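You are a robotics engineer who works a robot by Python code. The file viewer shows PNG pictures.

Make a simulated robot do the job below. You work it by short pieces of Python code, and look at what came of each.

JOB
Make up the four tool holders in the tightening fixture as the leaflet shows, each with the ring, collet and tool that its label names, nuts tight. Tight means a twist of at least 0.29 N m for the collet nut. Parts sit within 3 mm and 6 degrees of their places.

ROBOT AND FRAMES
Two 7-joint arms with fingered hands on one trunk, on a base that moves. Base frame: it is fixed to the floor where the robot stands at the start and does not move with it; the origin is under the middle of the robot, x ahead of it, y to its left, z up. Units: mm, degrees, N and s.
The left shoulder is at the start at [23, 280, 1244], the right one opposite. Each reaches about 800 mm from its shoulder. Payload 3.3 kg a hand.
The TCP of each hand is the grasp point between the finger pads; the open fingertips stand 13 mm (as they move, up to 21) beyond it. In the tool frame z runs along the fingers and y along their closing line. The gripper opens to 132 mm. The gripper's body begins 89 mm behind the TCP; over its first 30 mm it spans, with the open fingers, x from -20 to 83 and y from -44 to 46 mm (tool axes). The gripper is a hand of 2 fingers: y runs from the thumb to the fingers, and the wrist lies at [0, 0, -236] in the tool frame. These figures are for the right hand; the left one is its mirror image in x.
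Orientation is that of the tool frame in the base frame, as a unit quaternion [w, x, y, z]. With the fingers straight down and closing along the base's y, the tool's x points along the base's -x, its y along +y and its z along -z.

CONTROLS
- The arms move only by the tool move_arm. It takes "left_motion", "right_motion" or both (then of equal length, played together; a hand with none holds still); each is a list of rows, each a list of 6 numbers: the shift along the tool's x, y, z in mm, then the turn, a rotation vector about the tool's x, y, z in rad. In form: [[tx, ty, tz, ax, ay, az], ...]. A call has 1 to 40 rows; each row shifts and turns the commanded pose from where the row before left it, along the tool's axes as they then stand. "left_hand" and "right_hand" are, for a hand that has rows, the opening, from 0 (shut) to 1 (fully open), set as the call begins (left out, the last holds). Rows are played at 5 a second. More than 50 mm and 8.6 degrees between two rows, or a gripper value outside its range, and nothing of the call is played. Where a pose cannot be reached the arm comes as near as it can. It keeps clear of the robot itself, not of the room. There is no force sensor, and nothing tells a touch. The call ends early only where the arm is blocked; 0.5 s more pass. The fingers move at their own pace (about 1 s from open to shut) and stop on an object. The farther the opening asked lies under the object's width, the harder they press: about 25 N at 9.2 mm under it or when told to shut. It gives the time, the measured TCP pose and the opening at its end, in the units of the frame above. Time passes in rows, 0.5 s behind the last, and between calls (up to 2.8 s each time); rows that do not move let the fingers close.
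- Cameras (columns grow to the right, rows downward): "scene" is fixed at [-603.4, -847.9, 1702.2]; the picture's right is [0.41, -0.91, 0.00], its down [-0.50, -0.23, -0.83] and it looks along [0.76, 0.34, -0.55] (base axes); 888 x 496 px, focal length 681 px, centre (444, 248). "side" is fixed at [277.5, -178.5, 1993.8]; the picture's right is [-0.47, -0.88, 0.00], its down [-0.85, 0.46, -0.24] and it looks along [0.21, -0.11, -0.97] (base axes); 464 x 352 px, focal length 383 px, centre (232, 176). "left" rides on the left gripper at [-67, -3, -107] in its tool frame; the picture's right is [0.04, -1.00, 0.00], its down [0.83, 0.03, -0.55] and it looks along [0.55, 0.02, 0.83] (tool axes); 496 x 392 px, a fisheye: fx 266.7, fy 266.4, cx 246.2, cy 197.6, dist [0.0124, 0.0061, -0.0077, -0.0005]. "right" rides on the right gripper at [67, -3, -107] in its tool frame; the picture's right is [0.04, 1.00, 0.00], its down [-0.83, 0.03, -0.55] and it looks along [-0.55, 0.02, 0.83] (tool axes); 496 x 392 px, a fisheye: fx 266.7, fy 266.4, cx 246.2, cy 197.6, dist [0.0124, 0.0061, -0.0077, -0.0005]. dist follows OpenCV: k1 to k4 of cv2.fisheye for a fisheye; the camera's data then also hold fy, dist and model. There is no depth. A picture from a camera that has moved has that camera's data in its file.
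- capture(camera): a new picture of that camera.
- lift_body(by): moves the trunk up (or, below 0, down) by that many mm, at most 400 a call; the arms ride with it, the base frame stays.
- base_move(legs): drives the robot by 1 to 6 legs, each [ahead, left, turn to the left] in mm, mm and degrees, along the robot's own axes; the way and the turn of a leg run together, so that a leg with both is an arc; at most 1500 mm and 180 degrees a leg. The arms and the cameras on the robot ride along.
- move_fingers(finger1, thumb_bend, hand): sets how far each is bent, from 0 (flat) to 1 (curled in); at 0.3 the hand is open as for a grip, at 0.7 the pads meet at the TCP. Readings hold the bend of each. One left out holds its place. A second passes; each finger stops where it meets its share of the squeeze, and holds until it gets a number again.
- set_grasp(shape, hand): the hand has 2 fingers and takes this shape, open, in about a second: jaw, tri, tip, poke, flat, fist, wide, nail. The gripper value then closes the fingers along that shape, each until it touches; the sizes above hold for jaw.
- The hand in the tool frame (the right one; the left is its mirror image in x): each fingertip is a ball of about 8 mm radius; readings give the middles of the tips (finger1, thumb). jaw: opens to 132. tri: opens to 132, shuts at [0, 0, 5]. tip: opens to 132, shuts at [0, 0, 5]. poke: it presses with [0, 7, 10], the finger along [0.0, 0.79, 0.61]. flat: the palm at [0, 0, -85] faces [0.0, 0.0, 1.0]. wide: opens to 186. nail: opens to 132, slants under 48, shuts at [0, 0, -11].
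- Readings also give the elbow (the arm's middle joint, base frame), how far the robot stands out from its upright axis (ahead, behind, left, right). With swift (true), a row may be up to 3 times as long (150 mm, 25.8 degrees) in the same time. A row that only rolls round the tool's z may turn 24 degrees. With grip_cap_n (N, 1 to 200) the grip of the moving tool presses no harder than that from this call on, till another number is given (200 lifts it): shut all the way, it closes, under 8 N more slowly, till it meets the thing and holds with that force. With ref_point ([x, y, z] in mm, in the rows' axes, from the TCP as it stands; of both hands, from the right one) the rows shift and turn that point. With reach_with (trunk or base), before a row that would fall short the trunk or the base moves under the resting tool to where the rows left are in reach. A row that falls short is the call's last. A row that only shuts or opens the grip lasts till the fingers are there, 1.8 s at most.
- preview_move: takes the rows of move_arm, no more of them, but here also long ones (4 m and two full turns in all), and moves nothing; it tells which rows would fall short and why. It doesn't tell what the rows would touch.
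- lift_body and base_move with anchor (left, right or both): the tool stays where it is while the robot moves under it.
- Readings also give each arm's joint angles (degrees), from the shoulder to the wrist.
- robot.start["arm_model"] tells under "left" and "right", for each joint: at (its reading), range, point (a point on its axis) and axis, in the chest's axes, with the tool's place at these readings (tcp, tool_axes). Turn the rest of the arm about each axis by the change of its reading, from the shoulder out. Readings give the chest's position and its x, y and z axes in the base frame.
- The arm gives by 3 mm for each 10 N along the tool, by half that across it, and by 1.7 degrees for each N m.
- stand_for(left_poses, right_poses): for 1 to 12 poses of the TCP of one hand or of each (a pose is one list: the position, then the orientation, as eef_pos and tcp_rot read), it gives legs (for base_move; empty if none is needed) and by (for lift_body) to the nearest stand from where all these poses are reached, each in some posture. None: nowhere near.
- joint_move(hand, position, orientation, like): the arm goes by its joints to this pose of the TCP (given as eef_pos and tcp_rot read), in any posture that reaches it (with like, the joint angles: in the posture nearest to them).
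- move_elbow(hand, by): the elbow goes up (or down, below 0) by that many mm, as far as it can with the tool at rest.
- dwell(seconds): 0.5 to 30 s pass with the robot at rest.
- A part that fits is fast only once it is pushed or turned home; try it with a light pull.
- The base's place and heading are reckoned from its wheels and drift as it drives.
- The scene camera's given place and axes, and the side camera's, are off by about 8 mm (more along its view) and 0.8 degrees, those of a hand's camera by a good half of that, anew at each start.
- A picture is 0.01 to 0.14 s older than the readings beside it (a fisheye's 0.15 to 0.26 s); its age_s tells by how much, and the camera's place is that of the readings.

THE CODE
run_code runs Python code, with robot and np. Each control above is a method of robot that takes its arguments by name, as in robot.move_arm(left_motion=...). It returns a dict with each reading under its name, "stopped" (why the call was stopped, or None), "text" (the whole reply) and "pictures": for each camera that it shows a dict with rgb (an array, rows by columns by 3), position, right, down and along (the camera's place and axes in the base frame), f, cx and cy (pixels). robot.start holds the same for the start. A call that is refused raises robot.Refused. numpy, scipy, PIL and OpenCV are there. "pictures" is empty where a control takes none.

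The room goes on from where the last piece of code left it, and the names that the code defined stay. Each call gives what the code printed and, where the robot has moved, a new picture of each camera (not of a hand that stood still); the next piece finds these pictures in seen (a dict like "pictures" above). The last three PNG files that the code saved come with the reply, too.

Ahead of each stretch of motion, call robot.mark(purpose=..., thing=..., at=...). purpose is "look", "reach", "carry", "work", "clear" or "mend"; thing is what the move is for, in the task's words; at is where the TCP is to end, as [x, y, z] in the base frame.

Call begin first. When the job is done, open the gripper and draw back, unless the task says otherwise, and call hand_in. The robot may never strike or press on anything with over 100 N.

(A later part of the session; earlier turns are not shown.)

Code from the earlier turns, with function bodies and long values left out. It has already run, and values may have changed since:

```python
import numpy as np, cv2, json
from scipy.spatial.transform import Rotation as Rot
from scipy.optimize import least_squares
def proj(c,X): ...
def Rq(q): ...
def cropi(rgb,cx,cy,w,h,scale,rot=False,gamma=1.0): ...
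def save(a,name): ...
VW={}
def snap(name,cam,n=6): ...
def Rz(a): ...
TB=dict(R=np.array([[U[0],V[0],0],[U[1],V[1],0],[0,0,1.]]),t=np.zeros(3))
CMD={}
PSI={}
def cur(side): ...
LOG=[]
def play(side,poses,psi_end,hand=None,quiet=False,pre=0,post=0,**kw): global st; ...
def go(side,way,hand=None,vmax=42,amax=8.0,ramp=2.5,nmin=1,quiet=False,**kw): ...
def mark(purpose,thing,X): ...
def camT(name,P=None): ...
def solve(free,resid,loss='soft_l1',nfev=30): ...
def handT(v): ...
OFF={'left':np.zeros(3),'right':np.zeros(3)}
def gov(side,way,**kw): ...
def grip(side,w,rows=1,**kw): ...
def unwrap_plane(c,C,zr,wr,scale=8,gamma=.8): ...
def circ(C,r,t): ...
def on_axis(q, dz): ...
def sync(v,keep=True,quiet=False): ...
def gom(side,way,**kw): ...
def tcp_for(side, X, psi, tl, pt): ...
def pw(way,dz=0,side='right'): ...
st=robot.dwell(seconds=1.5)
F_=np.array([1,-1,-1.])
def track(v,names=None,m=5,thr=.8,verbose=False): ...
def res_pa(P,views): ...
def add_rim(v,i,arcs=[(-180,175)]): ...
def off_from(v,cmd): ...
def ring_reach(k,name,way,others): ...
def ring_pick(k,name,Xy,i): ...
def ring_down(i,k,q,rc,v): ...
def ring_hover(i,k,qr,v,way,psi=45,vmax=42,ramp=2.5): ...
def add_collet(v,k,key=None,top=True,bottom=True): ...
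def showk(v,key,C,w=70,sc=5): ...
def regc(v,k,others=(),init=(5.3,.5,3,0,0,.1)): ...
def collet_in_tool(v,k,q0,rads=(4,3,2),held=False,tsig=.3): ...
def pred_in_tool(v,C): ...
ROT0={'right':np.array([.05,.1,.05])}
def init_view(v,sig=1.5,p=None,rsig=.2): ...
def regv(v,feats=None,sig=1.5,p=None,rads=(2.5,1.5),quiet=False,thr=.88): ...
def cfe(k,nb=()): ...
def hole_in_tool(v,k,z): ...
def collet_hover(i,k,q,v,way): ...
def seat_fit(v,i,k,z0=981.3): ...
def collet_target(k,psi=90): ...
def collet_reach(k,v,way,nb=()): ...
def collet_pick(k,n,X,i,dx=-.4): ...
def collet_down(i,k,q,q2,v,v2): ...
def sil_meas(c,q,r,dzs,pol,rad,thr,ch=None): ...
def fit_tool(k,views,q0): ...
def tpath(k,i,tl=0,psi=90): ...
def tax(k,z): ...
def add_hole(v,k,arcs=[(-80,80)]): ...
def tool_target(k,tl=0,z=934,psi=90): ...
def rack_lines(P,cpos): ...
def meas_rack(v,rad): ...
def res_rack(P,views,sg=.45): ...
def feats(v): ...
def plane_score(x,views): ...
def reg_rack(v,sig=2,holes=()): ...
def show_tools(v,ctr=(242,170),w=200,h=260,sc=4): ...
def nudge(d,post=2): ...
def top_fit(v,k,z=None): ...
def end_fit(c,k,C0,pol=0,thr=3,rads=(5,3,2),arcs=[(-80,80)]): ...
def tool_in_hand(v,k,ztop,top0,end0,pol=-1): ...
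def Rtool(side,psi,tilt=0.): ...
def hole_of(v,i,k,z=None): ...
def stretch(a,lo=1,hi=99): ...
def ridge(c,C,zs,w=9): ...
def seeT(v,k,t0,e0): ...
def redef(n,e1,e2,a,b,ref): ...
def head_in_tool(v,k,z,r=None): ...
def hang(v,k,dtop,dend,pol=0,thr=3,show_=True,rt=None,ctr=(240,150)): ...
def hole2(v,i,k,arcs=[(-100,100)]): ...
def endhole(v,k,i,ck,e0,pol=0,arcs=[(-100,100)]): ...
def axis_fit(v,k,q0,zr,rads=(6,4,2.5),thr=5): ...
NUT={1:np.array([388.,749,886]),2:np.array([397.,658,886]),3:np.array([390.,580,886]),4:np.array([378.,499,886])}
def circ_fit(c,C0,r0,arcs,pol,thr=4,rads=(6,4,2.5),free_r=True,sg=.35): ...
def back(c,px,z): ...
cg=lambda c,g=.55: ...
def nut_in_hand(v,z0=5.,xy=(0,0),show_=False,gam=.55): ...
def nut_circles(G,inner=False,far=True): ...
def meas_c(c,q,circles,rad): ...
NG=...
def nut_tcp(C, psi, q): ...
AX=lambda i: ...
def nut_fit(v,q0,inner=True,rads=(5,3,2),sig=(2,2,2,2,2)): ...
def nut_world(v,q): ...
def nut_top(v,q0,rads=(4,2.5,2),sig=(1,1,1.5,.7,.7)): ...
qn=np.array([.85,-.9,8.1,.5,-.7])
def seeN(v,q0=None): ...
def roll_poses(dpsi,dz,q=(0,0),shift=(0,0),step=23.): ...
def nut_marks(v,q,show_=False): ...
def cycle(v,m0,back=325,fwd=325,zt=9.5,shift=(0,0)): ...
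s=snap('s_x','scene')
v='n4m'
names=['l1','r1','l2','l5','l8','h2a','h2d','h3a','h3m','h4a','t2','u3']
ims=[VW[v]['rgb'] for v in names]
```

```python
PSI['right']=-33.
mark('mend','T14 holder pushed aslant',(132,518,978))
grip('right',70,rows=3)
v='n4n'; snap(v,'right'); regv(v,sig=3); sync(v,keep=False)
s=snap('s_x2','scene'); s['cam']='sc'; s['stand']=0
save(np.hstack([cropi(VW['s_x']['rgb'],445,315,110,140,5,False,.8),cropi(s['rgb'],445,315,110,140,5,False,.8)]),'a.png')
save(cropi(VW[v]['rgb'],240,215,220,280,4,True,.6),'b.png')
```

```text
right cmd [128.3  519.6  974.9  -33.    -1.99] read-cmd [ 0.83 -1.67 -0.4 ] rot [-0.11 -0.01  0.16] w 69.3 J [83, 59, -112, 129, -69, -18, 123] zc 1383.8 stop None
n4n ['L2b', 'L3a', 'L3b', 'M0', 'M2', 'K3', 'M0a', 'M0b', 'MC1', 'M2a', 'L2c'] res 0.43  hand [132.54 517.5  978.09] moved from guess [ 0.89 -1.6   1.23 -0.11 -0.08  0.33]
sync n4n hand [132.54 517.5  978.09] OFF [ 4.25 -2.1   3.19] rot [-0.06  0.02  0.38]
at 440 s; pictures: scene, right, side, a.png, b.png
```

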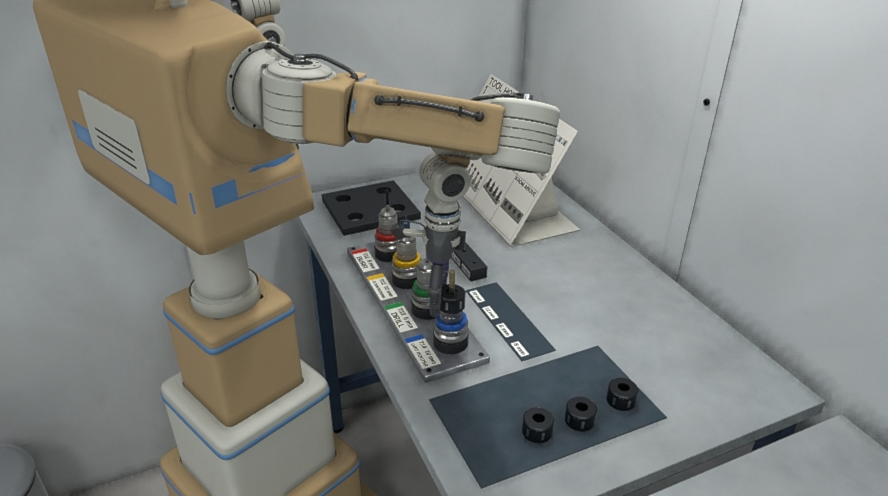

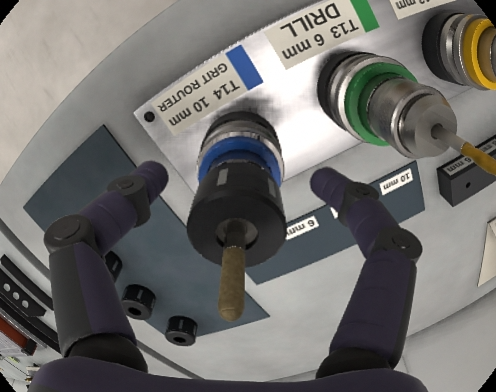

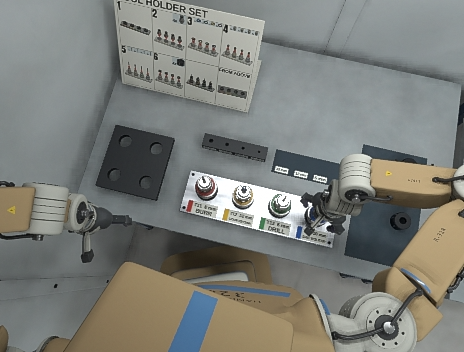

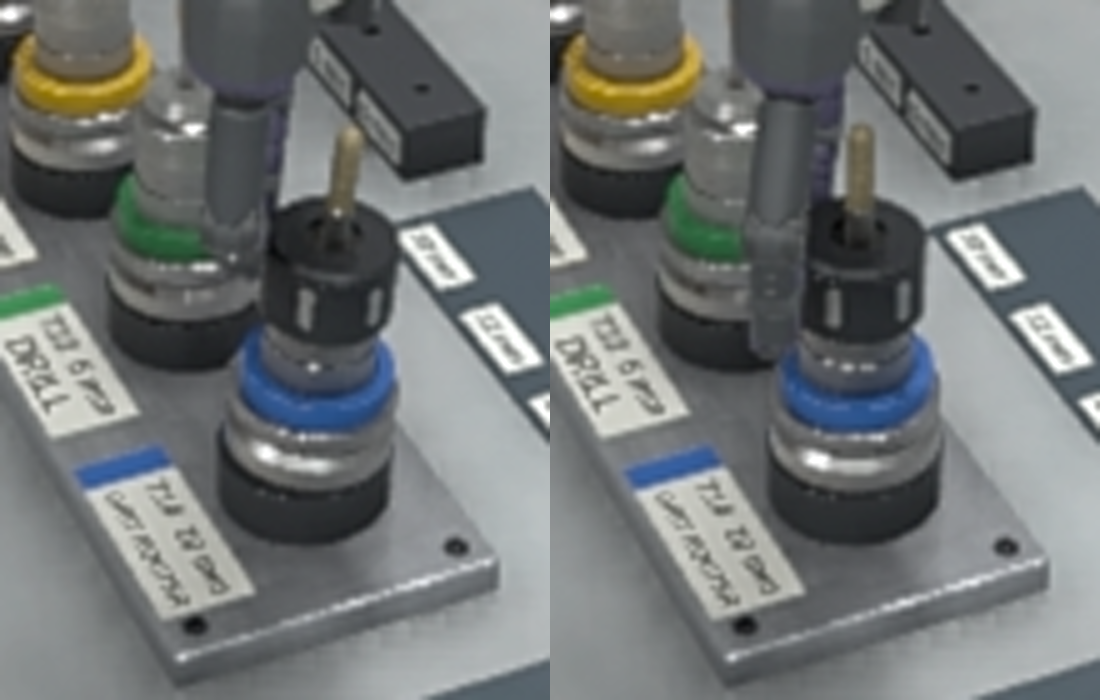

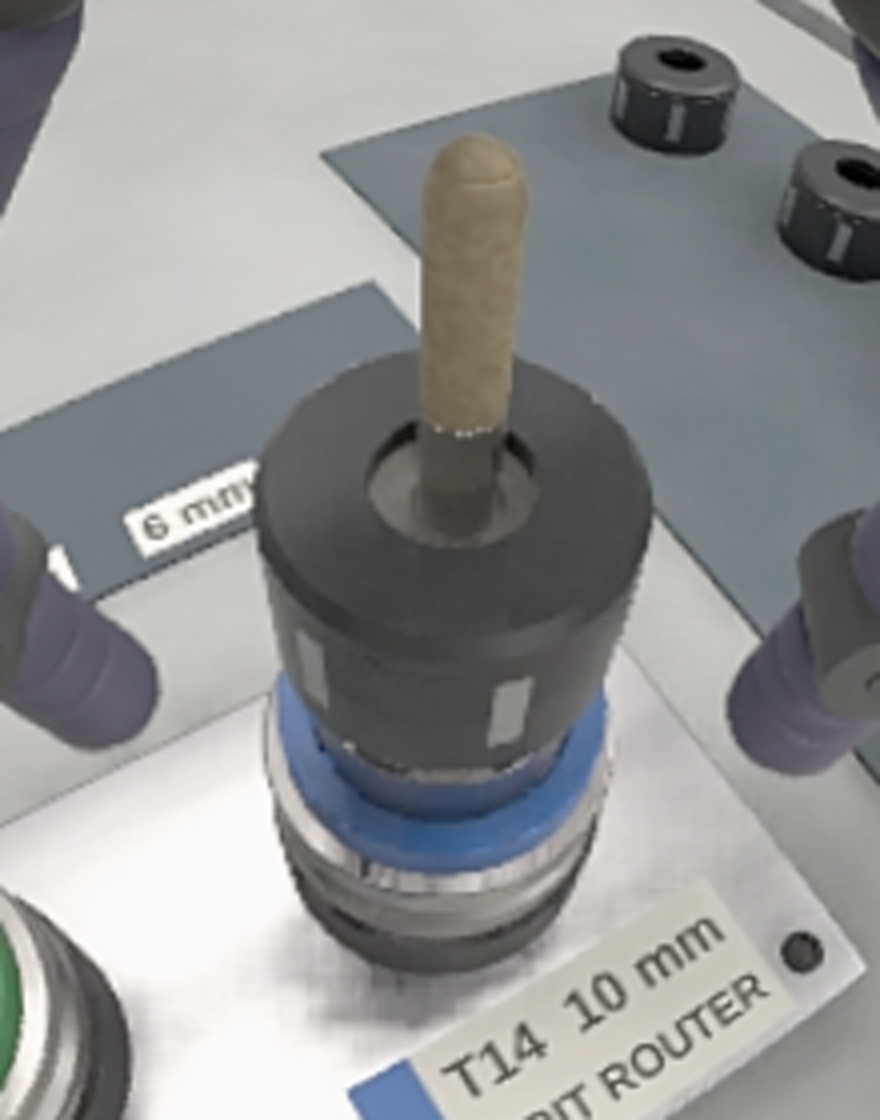

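```python
def to_hand(v,X): p,R=handT(v); return (R.T@(np.array(X,float)-p))*F_
def world_marks(v,q):
    p,R=handT(v); m=nut_marks(v,q); out=[]
    for a in m:
        d=R@(np.array([np.cos(np.radians(a)),np.sin(np.radians(a)),0])*F_); out.append(round(float(np.degrees(np.arctan2(d[1],d[0]))%60),1))
    return out
v='n4n'; t0=to_hand(v,(145,536.5,987)); b0=to_hand(v,(145,536.5,957)); q0=np.r_[t0,np.degrees((t0-b0)[:2]/30)]; print(q0)
q,e_,im=nut_top(v,q0,rads=(6,4,2.5,2),sig=(2,2,1.5,.7,.7)); print(q,e_,nut_world(v,q),world_marks(v,q))
for w,qq in (('n4h',[.69,-.62,8.54,0,0]),('n4i',[.65,-.55,8.5,0,0]),('n4j',[.24,-.07,9.7,0,0]),('n4l',[-.11,.06,9.5,0,0])): print(w,world_marks(w,np.array(qq)))
c=camT(v); C=np.r_[AX(3),0]
save(np.hstack([unwrap_plane(c,C,(860,1045),40,5,.7),unwrap_plane(camT('n4l'),C,(860,1045),40,5,.7),unwrap_plane(camT('s_x2'),C,(860,1045),40,5,.7),unwrap_plane(camT('s_t2e'),C,(860,1045),40,5,.7)]),'a.png')
```

```text
[-22.38   0.28   9.72   2.05   0.24]
[-20.93   0.59  11.83   0.41   1.62] 0.33 (array([144.51, 535.18, 989.16]), array([143.4 , 534.84, 958.24]), array([2.05, 0.63])) [18.0, 14.6]
n4h [14.8, 14.5]
n4i [0.3, 0.3]
n4j [60.0, 58.9]
n4l [12.1]
at 440 s; pictures: a.png
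```

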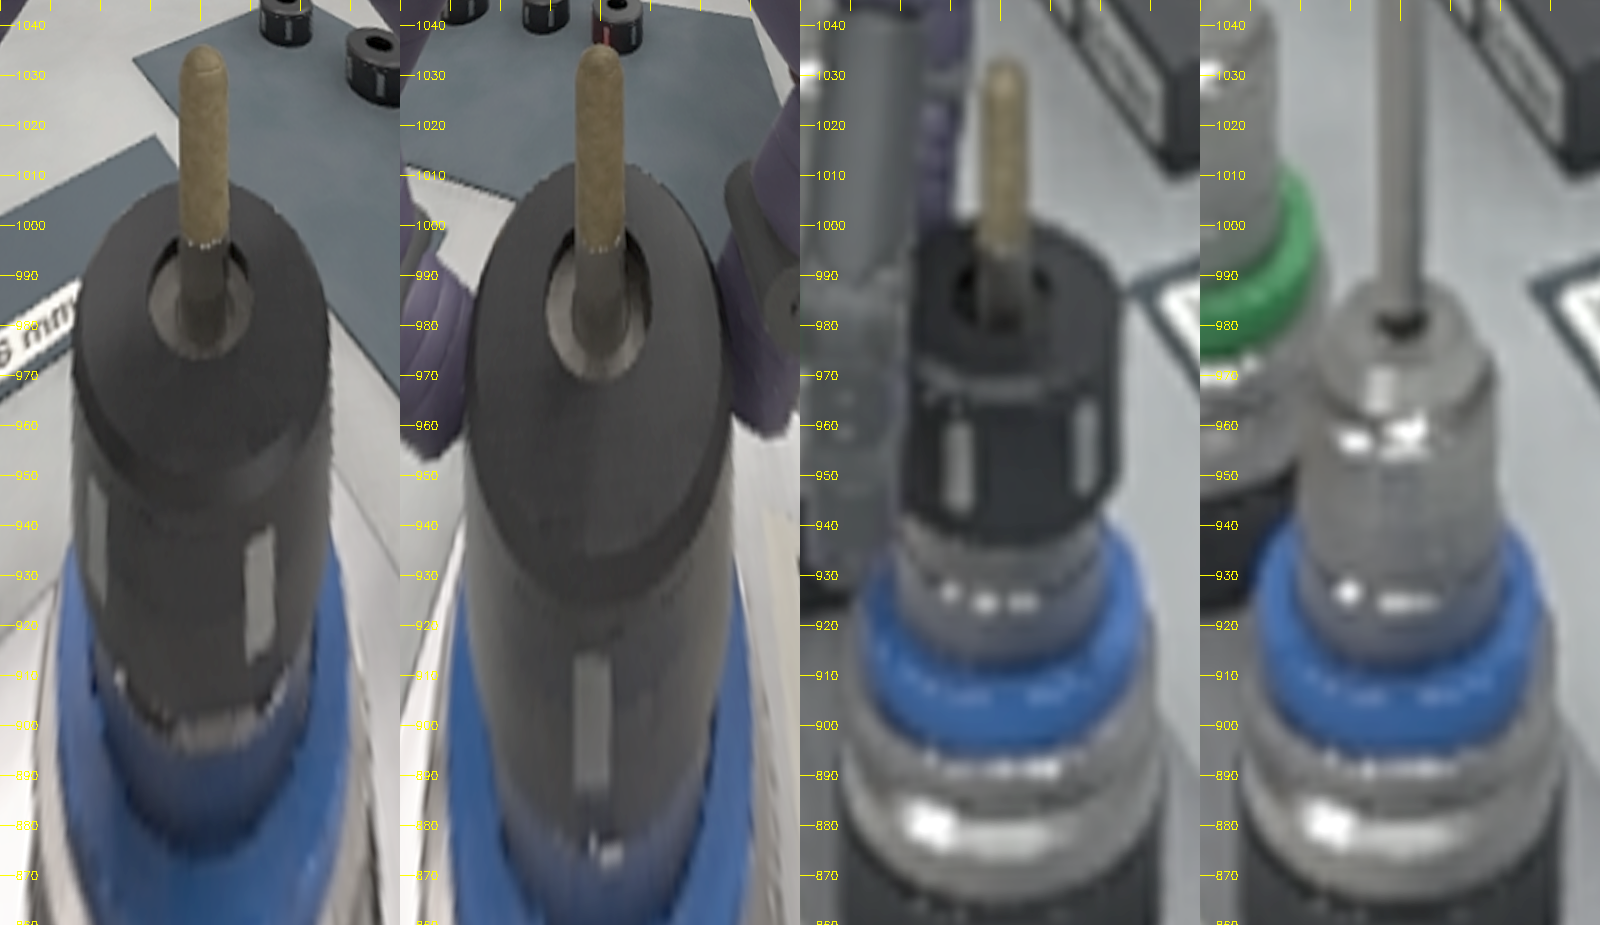

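```python
for L in LOG[-12:]: print(L[1],L[2]['time_s'],list(L[2]['pictures']),L[2]['right_width'])
def top_z(v,xy,z0):
    c=cg(camT(v)); q=np.r_[xy,z0,0,0]
    L=[(0,NG['rh'],[(-150,-50),(50,150)],1,5,.3),(0,NG['rt'],[(-100,100)],-1,2.5,.4),(0,NG['rt'],[(110,160),(200,250)],0,6,.6),(-NG['ch'],25,[(-60,60)],0,2.5,.6)]
    for rad in (5,3,2):
        M=meas_c(c,q,L,rad)
        s=least_squares(lambda x:np.concatenate([((proj(c,circ(on_axis(x,L[j][0]),L[j][1],t))-p)*n).sum(1) for j,t,p,n in M]+[(x-np.r_[xy,z0,0,0])/np.array([.02,.02,5,.02,.02])]),q,loss='cauchy'); q=s.x
    return q[2],np.median(np.abs(s.fun))
for v,z0 in (('n4h',992),('n4i',990.7),('n4j',990.7),('n4l',988),('n4n',987.5)): print(v,[np.round(top_z(v,xy,z0),2) for xy in((144.9,536.6),)])
```

```text
[371.93 501.8  896.95 140.     0.  ] 398.3 [] 42.9
[ 137.36  537.64 1061.35  200.      0.  ] 402.1 [] 42.7
[139.17 537.62 996.4  250.     0.  ] 404.4 [] 42.7
[140.37 538.22 985.9  250.     0.  ] 406.1 [] 42.7
[140.07 538.02 980.9  250.     0.  ] 407.6 [] 43.2
[140.51 538.57 978.9  -65.     0.  ] 411.1 [] 43.1
[139.81 538.67 978.9  251.     0.  ] 415.4 [] 60.2
[139.81 538.73 977.5  -74.     0.  ] 420.0 [] 43.1
[139.81 538.73 977.5  251.     0.  ] 424.5 [] 60.6
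[139.81 538.73 976.15 -74.     0.  ] 429.3 [] 44.2
[139.81 538.73 976.15 251.     0.  ] 433.8 [] 60.4
[128.3  519.6  974.9  -33.    -1.99] 440.2 [] 69.3
n4h [array([992.43,   0.43])]
n4i [array([990.77,   0.44])]
n4j [array([991.25,   0.48])]
n4l [array([987.77,   0.49])]
n4n [array([987.47,   0.51])]
at 440 s; pictures: none, as the robot has not moved
```

```python
OFF['right']=np.array([5.2,-2,2.3])
mark('mend','collet nut on T14',(145,536.5,978))
gov('right',[(144.9,536.5,978,-33,0)],vmax=8,hand=62/132,post=2)
def seeT2(v,zt=9.5):
    snap(v,'right'); init_view(v,1.5,None,1.0)
    for m in (6,3):
        got=track(v,m=m,thr=.88)
        if got: s=solve(['v_'+v],lambda P:res_pa(P,[v]))
    p,R=handT(v); e=np.degrees(Rot.from_matrix(R@(TB['R'].T@CMD['right'][1]).T).as_rotvec())
    q,e_,im=nut_top(v,np.array([0,0,zt,0,0])); t,b,l=nut_world(v,q)
    print(v,len(got),'hand',p,'OFF',p-cur('right')[:3],'rot',e,'sd',s['v_'+v][5].round(2),'| in hand',q[:3],'top',t,'marks hand',nut_marks(v,q),'world',world_marks(v,q),'w',st['right_width']); return im
save(seeT2('n4o'),'a.png')
```

```text
right cmd [139.7 538.5 975.7 -33.    0. ] read-cmd [ 1.29 -0.72  0.8 ] rot [0.   0.   0.41] w 61.8 J [84, 60, -112, 127, -70, -19, 119] zc 1383.8 stop None
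n4o 7 hand [144.08 535.69 978.78] OFF [ 4.38 -2.81  3.08] rot [0.06 0.12 0.54] sd 0.05 | in hand [-1.02  0.66  9.27] top [145.2  536.19 988.05] marks hand [-40.8, 16.6] world [16.7, 14.1] w 61.8
at 442 s; pictures: scene, right, side, a.png
```

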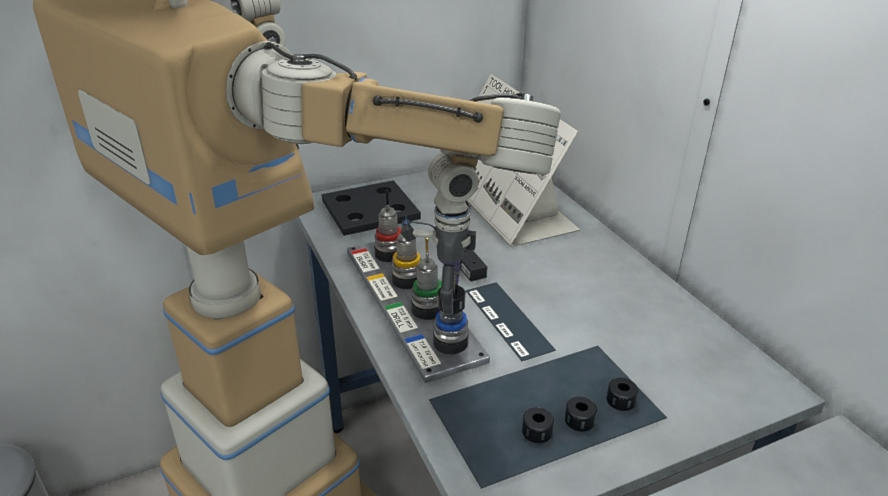

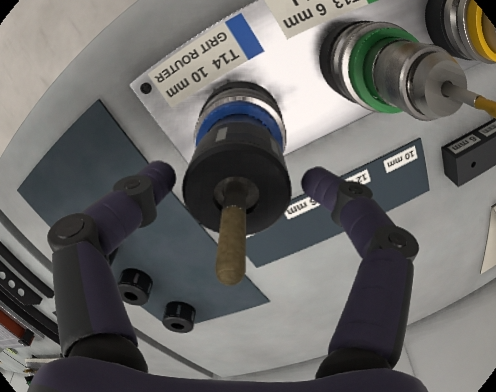

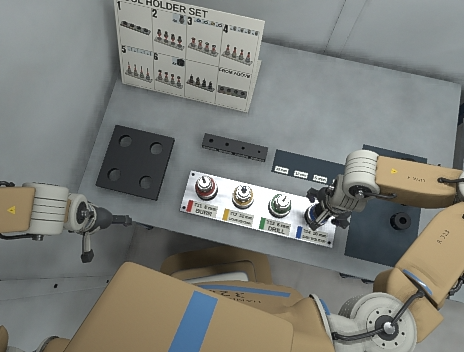

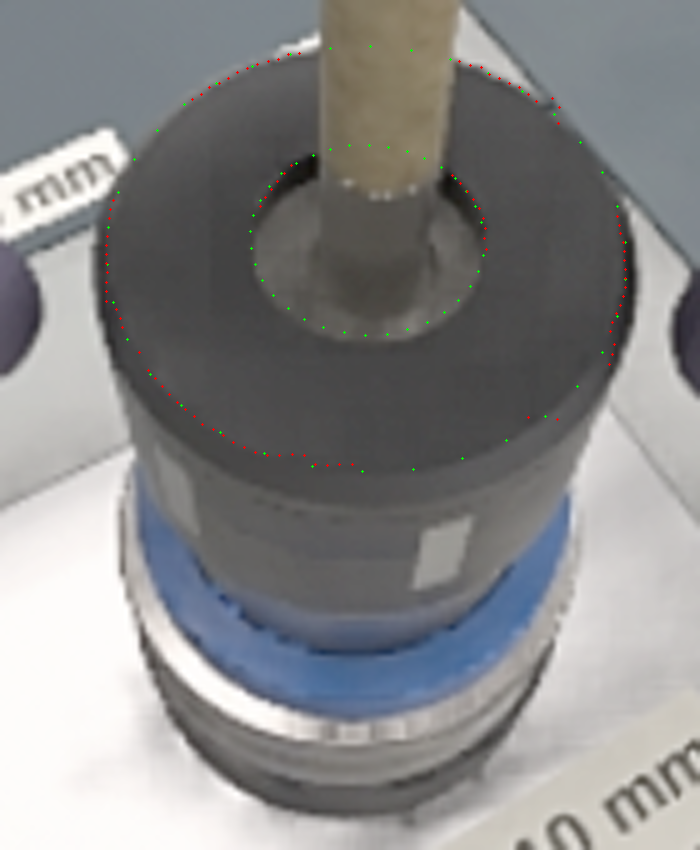

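```python
h=cur('right')
go('right',[(*(h[:3]+[1.0,.6,0]),-33,0)],hand=0,vmax=3,post=2,quiet=True)
P_,pe=roll_poses(-14,-2.5,step=4)
play('right',P_,pe,post=1)
save(seeT2('n4p'),'a.png'); print(st['right_fingertips'])
```

```text
right cmd [140.7 539.1 973.2 -47.    0. ] read-cmd [ 0.24 -2.31  1.7 ] rot [-0.21  0.35  1.47] w 43.6 J [85, 61, -113, 127, -69, -18, 132] zc 1381.5 stop None
n4p 0 hand [144.22 536.5  974.63] OFF [ 3.52 -2.6   1.43] rot [-0.36  0.66  0.46] sd 0.84 | in hand [-0.33  0.06  9.91] top [144.62 536.74 984.54] marks hand [-33.2, 26.3] world [10.3, 9.8] w 43.6
[[0.5, 29.0, 4.4], [-0.1, -30.7, 5.0]]
at 444 s; pictures: scene, right, side, a.png
```

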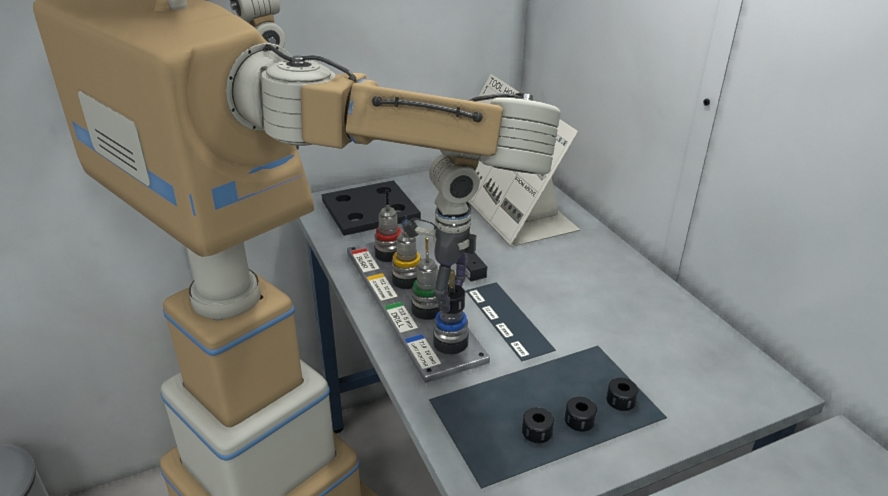

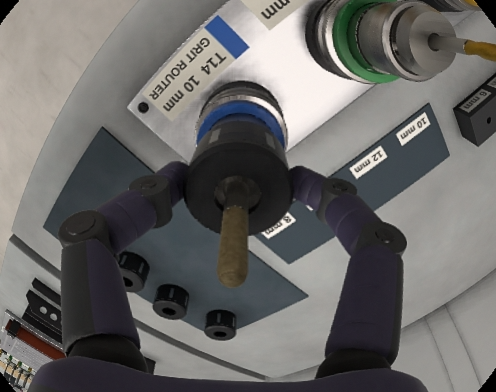

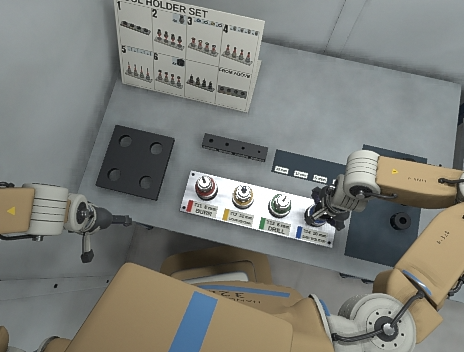

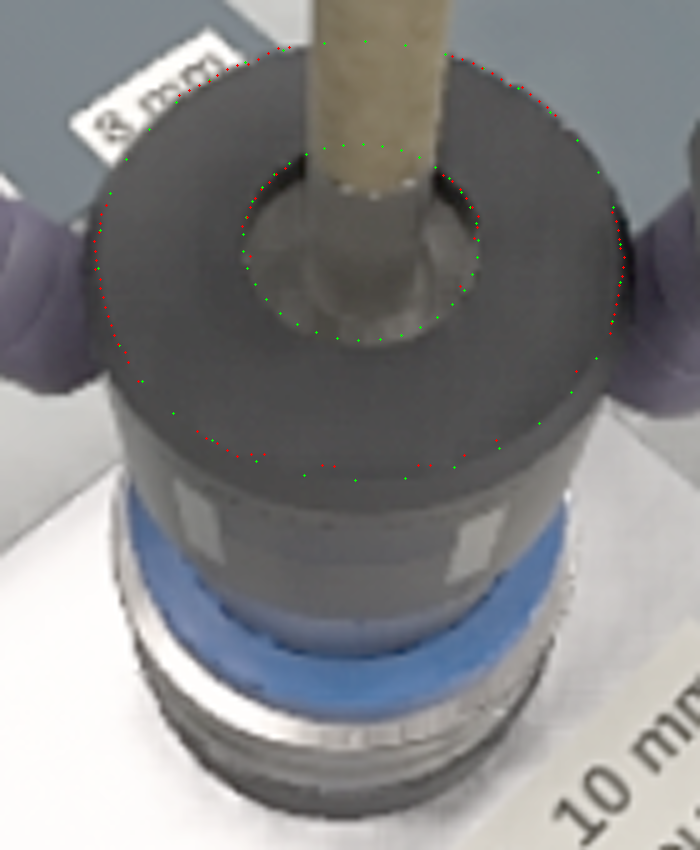

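```python
def reg_rot(v,rz=(0,1.5,3,4.5)):
    best=None; r0=np.array(ROT0['right'],float).copy()
    for a in rz:
        ROT0['right']=r0+[0,0,a]; init_view(v,1.5,None,1.0); got=track(v,m=6,thr=.88)
        if best is None or len(got)>best[0]: best=(len(got),a)
    ROT0['right']=r0+[0,0,best[1]]; init_view(v,1.5,None,1.0); ROT0['right']=r0
    for m in (6,3):
        got=track(v,m=m,thr=.88)
        if got: s=solve(['v_'+v],lambda P:res_pa(P,[v]))
    return got
def seeT2(v,zt=9.5,new=True):
    if new: snap(v,'right')
    got=reg_rot(v)
    p,R=handT(v); e=np.degrees(Rot.from_matrix(R@(TB['R'].T@CMD['right'][1]).T).as_rotvec())
    q,e_,im=nut_top(v,np.array([0,0,zt,0,0])); t,b,l=nut_world(v,q)
    print(v,len(got),'hand',p,'OFF',p-cur('right')[:3],'rot',e,'| in hand',q[:3],'top',t,'marks hand',nut_marks(v,q),'world',world_marks(v,q),'w',st['right_width']); return im
seeT2('n4p',new=False); seeT2('n4q')
r=robot.capture(camera='right'); print(r['pictures']['right'].get('age_s'), r['time_s'] if 'time_s' in r else r.keys())
```

```text
n4p 9 hand [144.97 536.54 977.13] OFF [ 4.27 -2.56  3.93] rot [-0.16  0.24  2.69] | in hand [-0.33  0.06  9.91] top [145.29 536.76 987.04] marks hand [-33.2, 26.3] world [12.5, 12.0] w 43.6
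n4q 9 hand [144.97 536.55 977.13] OFF [ 4.27 -2.55  3.93] rot [-0.16  0.24  2.69] | in hand [-0.52 -0.02 10.16] top [145.36 536.97 987.29] marks hand [-33.1, 25.8] world [12.6, 11.5] w 43.6
0.196 dict_keys(['stopped', 'text', 'taken', 'pictures'])
at 444 s; pictures: none, as the robot has not moved
```

```python
p_,R_=CMD['right']; CMD['right']=(p_+TB['R']@np.array([-.8,-.6,.6]),TB['R']@Rz(.42)@TB['R'].T@R_); OFF['right']=np.array([5.2,-2,2.4]); print(cur('right'))
N3=np.array([388.4,581.3,886.])
mark('clear','collet nut on T14',(145,536,1060))
grip('right',72,rows=1,quiet=True)
tg=tcp_for('right',(N3[0],N3[1],876),140,0,(-.3,0,5))
way=[(145,536.5,1030,-25,0),(160,545,1062,10,0),(290,590,1020,85,0),(380,584,950,132,0),(tg[0],tg[1],908,140,0)]
print(pw(way))
mark('reach','collet nut',tg)
gom('right',way,vmax=40,amax=8.3,post=3)
def nut_on_mat(v,z0):
    snap(v,'right'); init_view(v); q,im=nut_fit(v,np.array([0,0,z0,0,0.]),False,rads=(9,6,3,2),sig=(5,5,4,.15,.15)); save(im,'a.png'); return q
q=nut_on_mat('n3a',-21.5)
```

```text
[139.9  538.5  973.8  -46.58   0.  ]
every row is in reach
right cmd [383.32 583.19 904.19 140.     0.  ] read-cmd [ 0.45 -1.82 -1.29] rot [ 0.12 -0.23 -0.26] w 71.9 J [85, 85, -133, 89, -42, 0, -113] zc 1382.9 stop None
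n3a nut in hand [  0.24  -1.28 -18.83   0.05  -0.03] 0.47
at 451 s; pictures: scene, right, side, a.png
```

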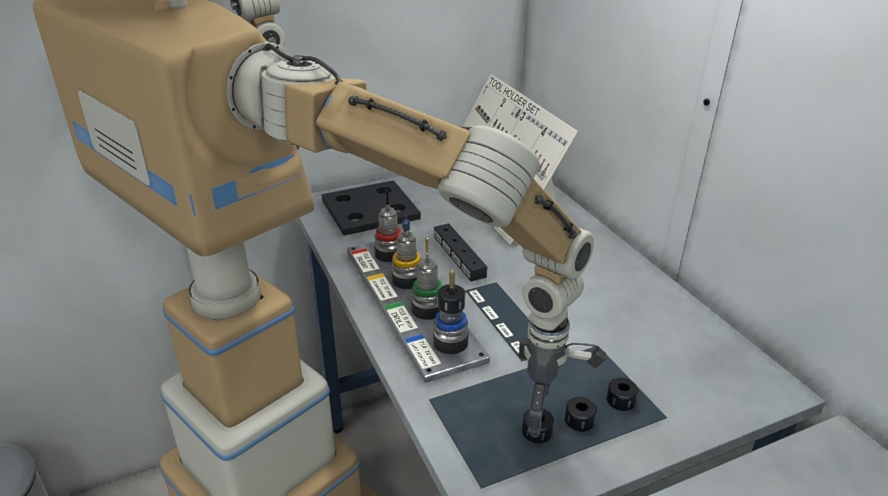

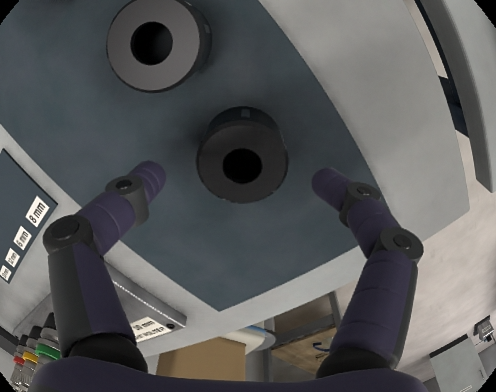

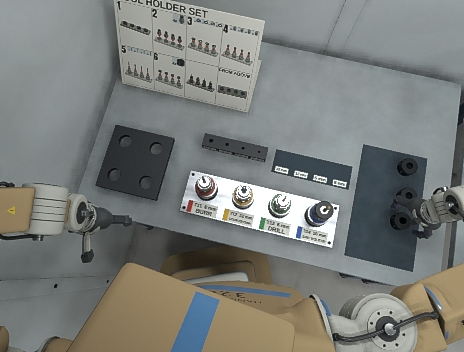

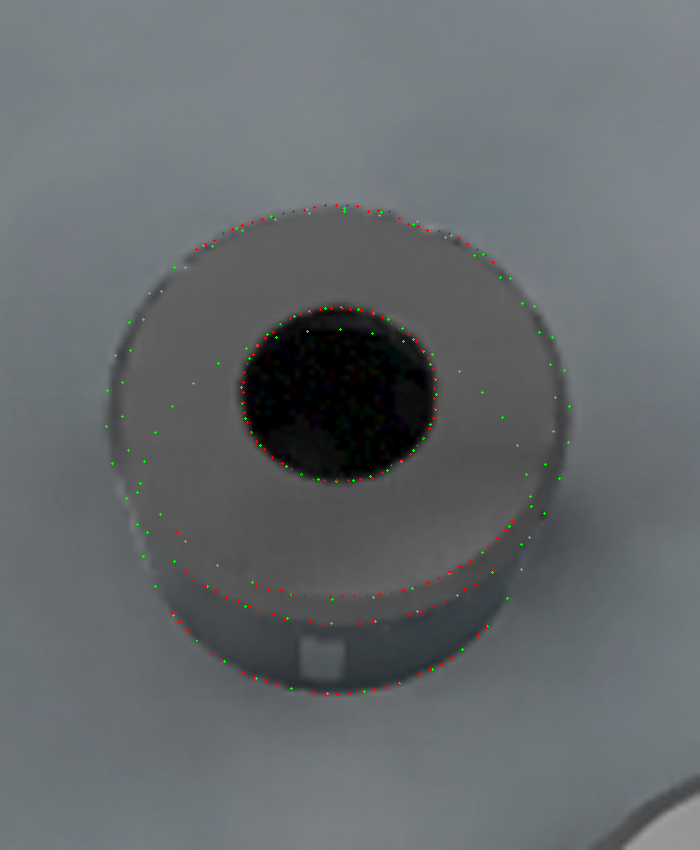

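```python
def other_nut(v,guess):
    c=cg(camT(v)); p,R=handT(v); z=p[2]+q[2]
    C,r,e_,d=circ_fit(c,np.r_[guess[:2],z],10.35,[(-180,175)],1,rads=(9,6,3,2)); print('next nut',C,r,e_,'cmd',C-OFF['right']); return C-OFF['right']
NC2=other_nut('n3a',NUT[2])
def pick_nut(v,q,psi,to):
    global qn
    h=cur('right'); d=Rtool('right',psi,0)@((q[:3]-[0,0,7.5])*F_)
    go('right',[(*(h[:3]+d*[1,1,.3]),psi,0),(*(h[:3]+d),psi,0)],vmax=11,hand=64/132,post=1,quiet=True)
    grip('right',0,rows=1,quiet=True)
    mark('carry','collet nut to the T1%d holder'%(to+1),(*AX(to),1000))
    h=cur('right'); go('right',[(*(h[:3]+[0,0,20]),psi,0)],vmax=9,post=1); print(st['right_fingertips'])
    snap(v,'right'); init_view(v); qn,im=nut_fit(v,np.array([0,0,8.,0,0]),True); save(im,'a.png')
pick_nut('n3b',q,140,2)
```

```text
next nut [397.01 658.34 889.17] 10.48170545424841 0.08 cmd [391.74 660.01 885.36]
right cmd [384.46 582.55 897.86 140.     0.  ] read-cmd [ 2.35 -2.75  0.74] rot [ 0.12 -0.23 -0.26] w 43.5 J [78, 85, -126, 88, -41, 0, -113] zc 1383.1 stop None
[[0.4, 31.5, 4.8], [-0.2, -28.2, 4.0]]
n3b nut in hand [ 0.16 -1.64  7.97  0.21 -0.75] 0.55
at 456 s; pictures: scene, right, side, a.png
```

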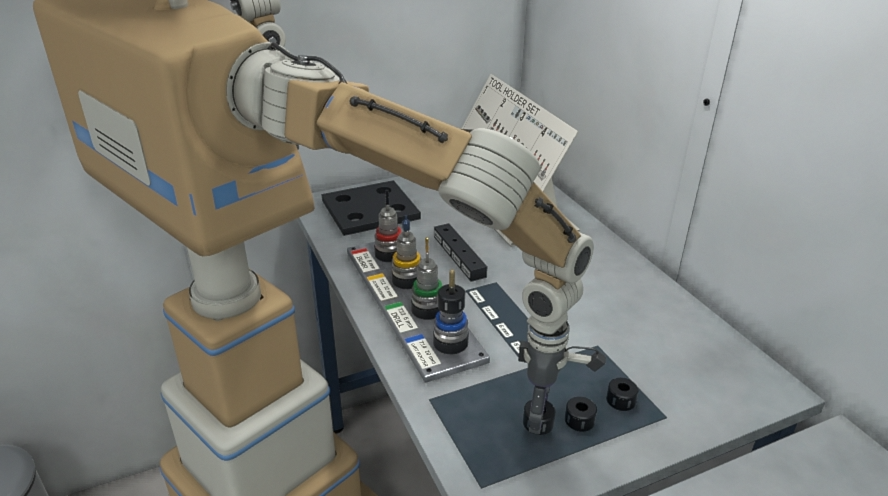

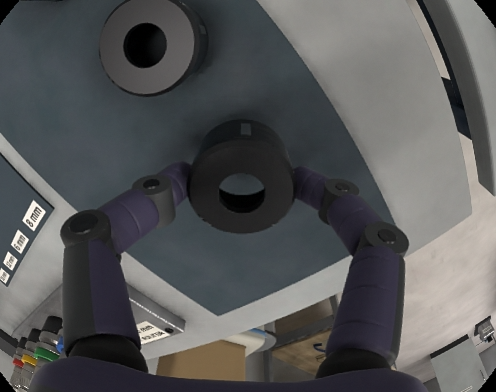

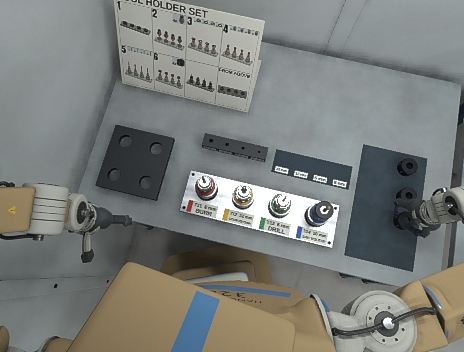

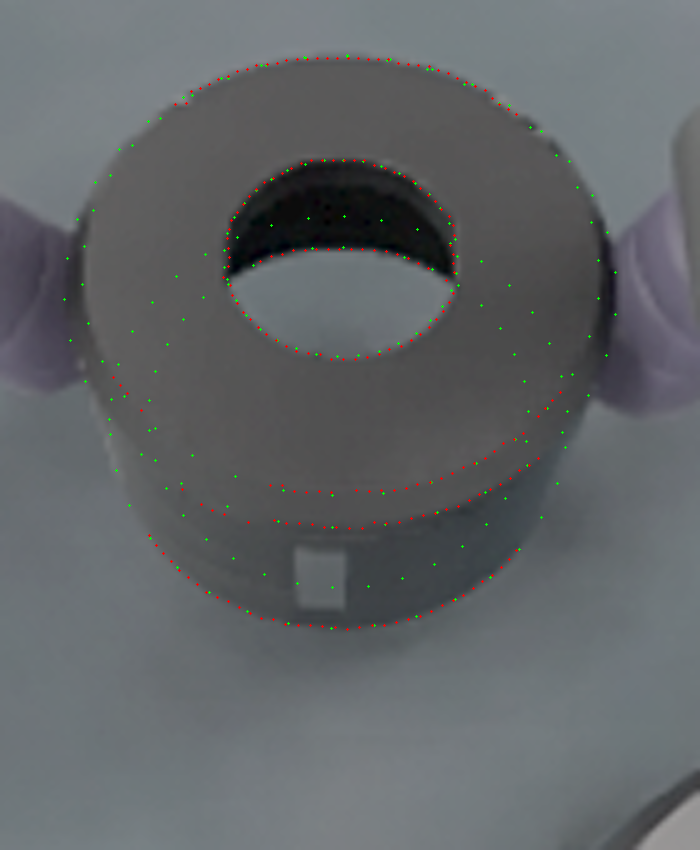

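```python
tg=nut_tcp(np.r_[AX(2),1044],225,qn); print(tg)
way=[(383,586,945,142,0),(300,615,1030,160,0),(150,610,1072,195,0),(60,555,1074,218,0),(*tg,225,0)]
print(pw(way+[(tg[0],tg[1],980,262,0)]))
gom('right',way,vmax=32,ramp=3.5,post=2)
v='n3c'; snap(v,'right'); regv(v); sync(v)
qn,im=nut_fit(v,qn); print(nut_world(v,qn)); save(im,'a.png')
```

```text
[  33.9   535.42 1066.97]
every row is in reach
right cmd [  28.4   537.05 1063.53  225.      0.  ] read-cmd [ 1.87 -0.27  1.07] rot [ 0.16 -0.17 -0.1 ] w 43.3 J [104, 36, -113, 130, -72, 0, -111] zc 1383.9 stop None
n3c ['L0b', 'L1b', 'M1', 'M2', 'M3', 'M1a', 'M1b', 'M0a', 'M0b', 'M3b', 'M2a', 'M2b'] res 0.18  hand [  32.87  535.67 1066.92] moved from guess [-1.46  0.03 -0.14  0.09 -0.2   0.08]
sync n3c hand [  32.87  535.67 1066.92] OFF [ 4.48 -1.38  3.39] rot [ 0.14 -0.1   0.13]
n3c nut in hand [ 0.36 -1.58  8.16  0.13 -0.91] 0.63
(array([  33.72,  537.03, 1075.08]), array([  33.48,  536.7 , 1044.14]), array([0.45, 0.6 ]))
at 460 s; pictures: scene, right, side, a.png
```

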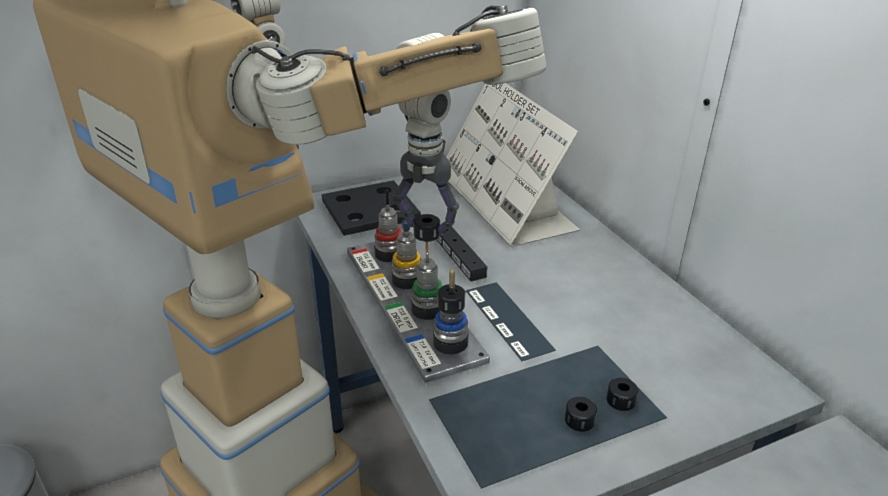

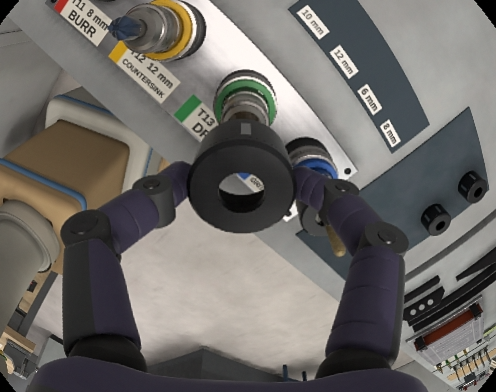

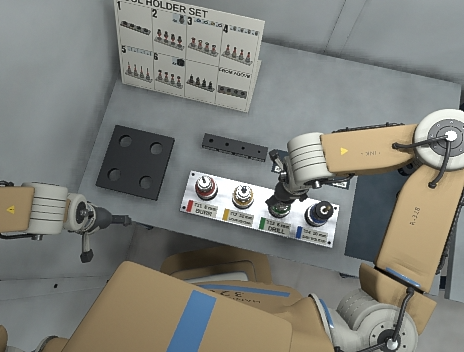

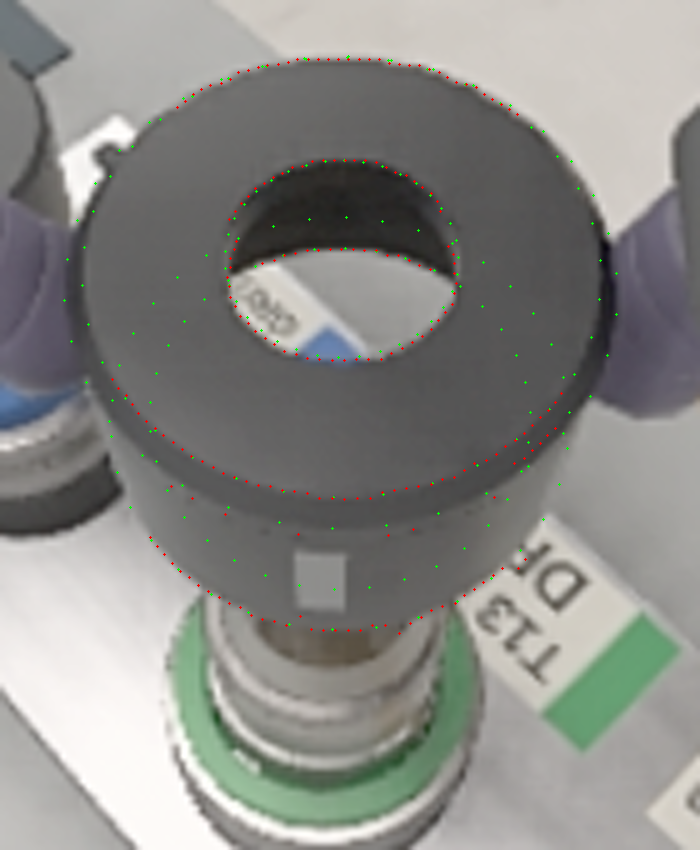

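```python
PS=268
AXN=lambda i:AX(i)+[.1,.25]
tg=nut_tcp(np.r_[AXN(2),975],PS,qn); t1=nut_tcp(np.r_[AXN(2),1025],236,qn)
gov('right',[(*t1,236,0),(*tg,PS,0)],vmax=11,post=2)
v='n3d'; snap(v,'right'); regv(v); sync(v)
q,e_,im=nut_top(v,qn); print(q,nut_world(v,qn),AXN(2)); save(im,'a.png')
```

```text
right cmd [ 30.61 536.86 994.39 268.     0.  ] read-cmd [ 1.35 -0.31  0.61] rot [-0.06  0.15 -0.17] w 43.3 J [94, 35, -119, 122, -66, -12, -161] zc 1383.9 stop None
n3d ['L1b', 'L2b', 'L3b', 'M0', 'M1', 'M3', 'M1a', 'M1b', 'M0a', 'M0b', 'MC1', 'M3b', 'L2d'] res 0.32  hand [ 34.81 536.09 997.59] moved from guess [-0.25  0.79 -0.19 -0.09  0.01 -0.  ]
sync n3d hand [ 34.81 536.09 997.59] OFF [ 4.2  -0.77  3.2 ] rot [-0.04  0.11  0.05]
[ 0.25 -1.4   8.13  0.79 -0.74] (array([  34.52,  537.69, 1005.75]), array([ 34.52, 537.17, 974.81]), array([0.01, 0.96])) [ 34.84 536.58]
at 462 s; pictures: scene, right, side, a.png
```

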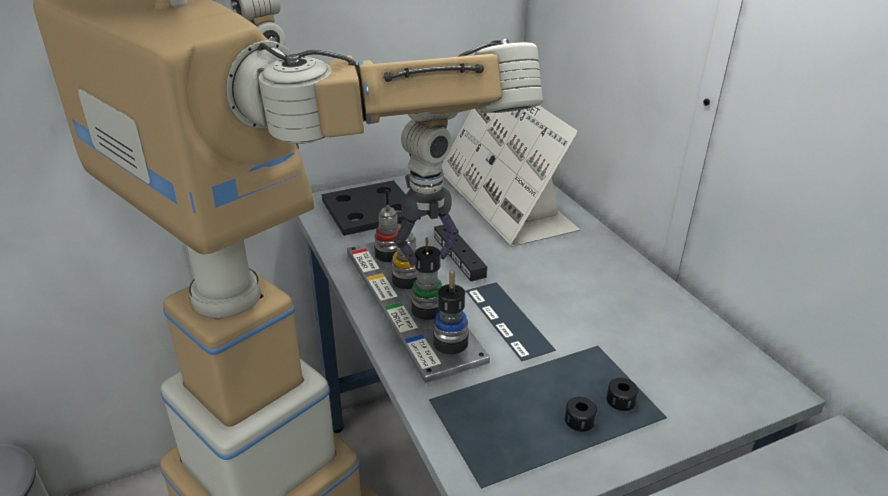

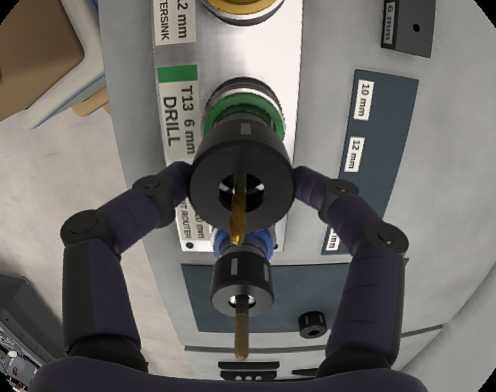

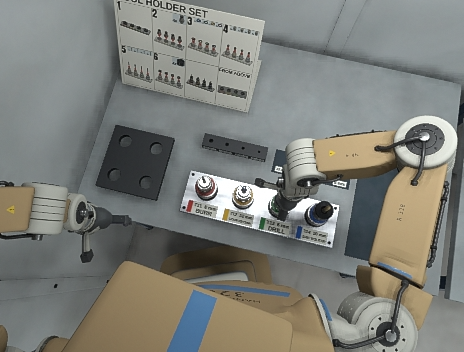

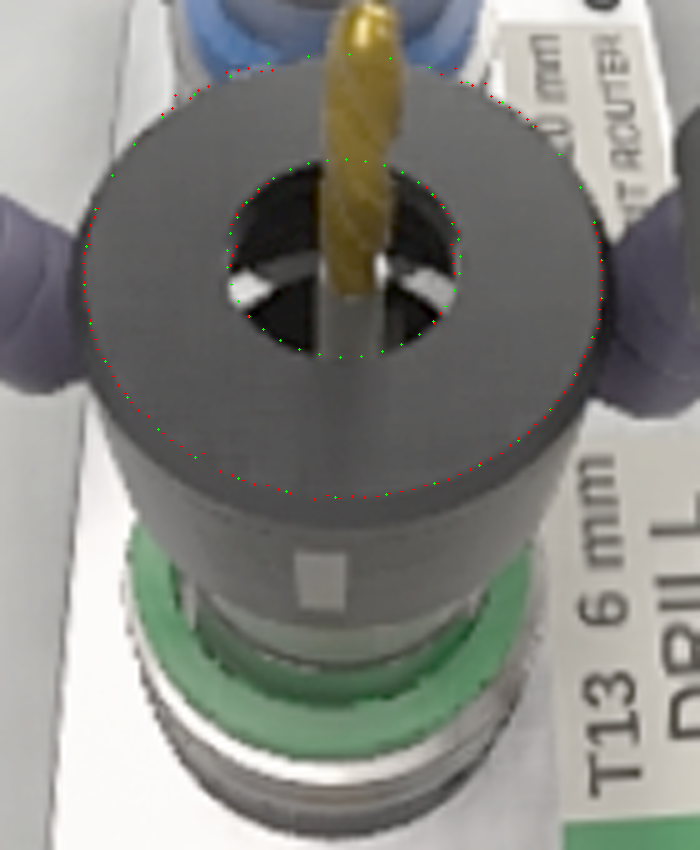

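```python
mark('work','collet nut onto the T13 holder',(35,536,979))
h=cur('right')
go('right',[(*(h[:3]+[.3,-.55,-2.5]),PS,0),(*(h[:3]+[.3,-.55,-14.6]),PS,0)],vmax=2.8,post=2)
def seeT3(v,q0):
    snap(v,'right'); got=reg_rot(v,(0,2))
    p,R=handT(v); e=np.degrees(Rot.from_matrix(R@(TB['R'].T@CMD['right'][1]).T).as_rotvec())
    q,e_,im=nut_top(v,np.array(q0,float)); t,b,l=nut_world(v,q); m=nut_marks(v,q)
    print(v,len(got),'hand',p,'OFF',p-cur('right')[:3],'rot',e,'| in hand',q,'top',t,'marks hand',m,'world',world_marks(v,q),'w',st['right_width']); save(im,'a.png'); return q,m
q,m0=seeT3('n3e',np.r_[qn[:3],0,0])
```

```text
right cmd [ 30.91 536.31 979.79 268.     0.  ] read-cmd [ 1.34 -0.98  1.61] rot [ 0.25  0.26 -0.32] w 43.5 J [93, 34, -121, 121, -63, -13, -162] zc 1381.2 stop None
n3e 12 hand [ 34.44 535.59 983.86] OFF [ 3.53 -0.73  4.07] rot [ 0.06  0.11 -0.14] | in hand [ 0.08 -1.45  8.47  0.22 -0.03] top [ 34.43 537.03 992.33] marks hand [-2.4] world [55.5] w 43.5
at 464 s; pictures: scene, right, side, a.png
```

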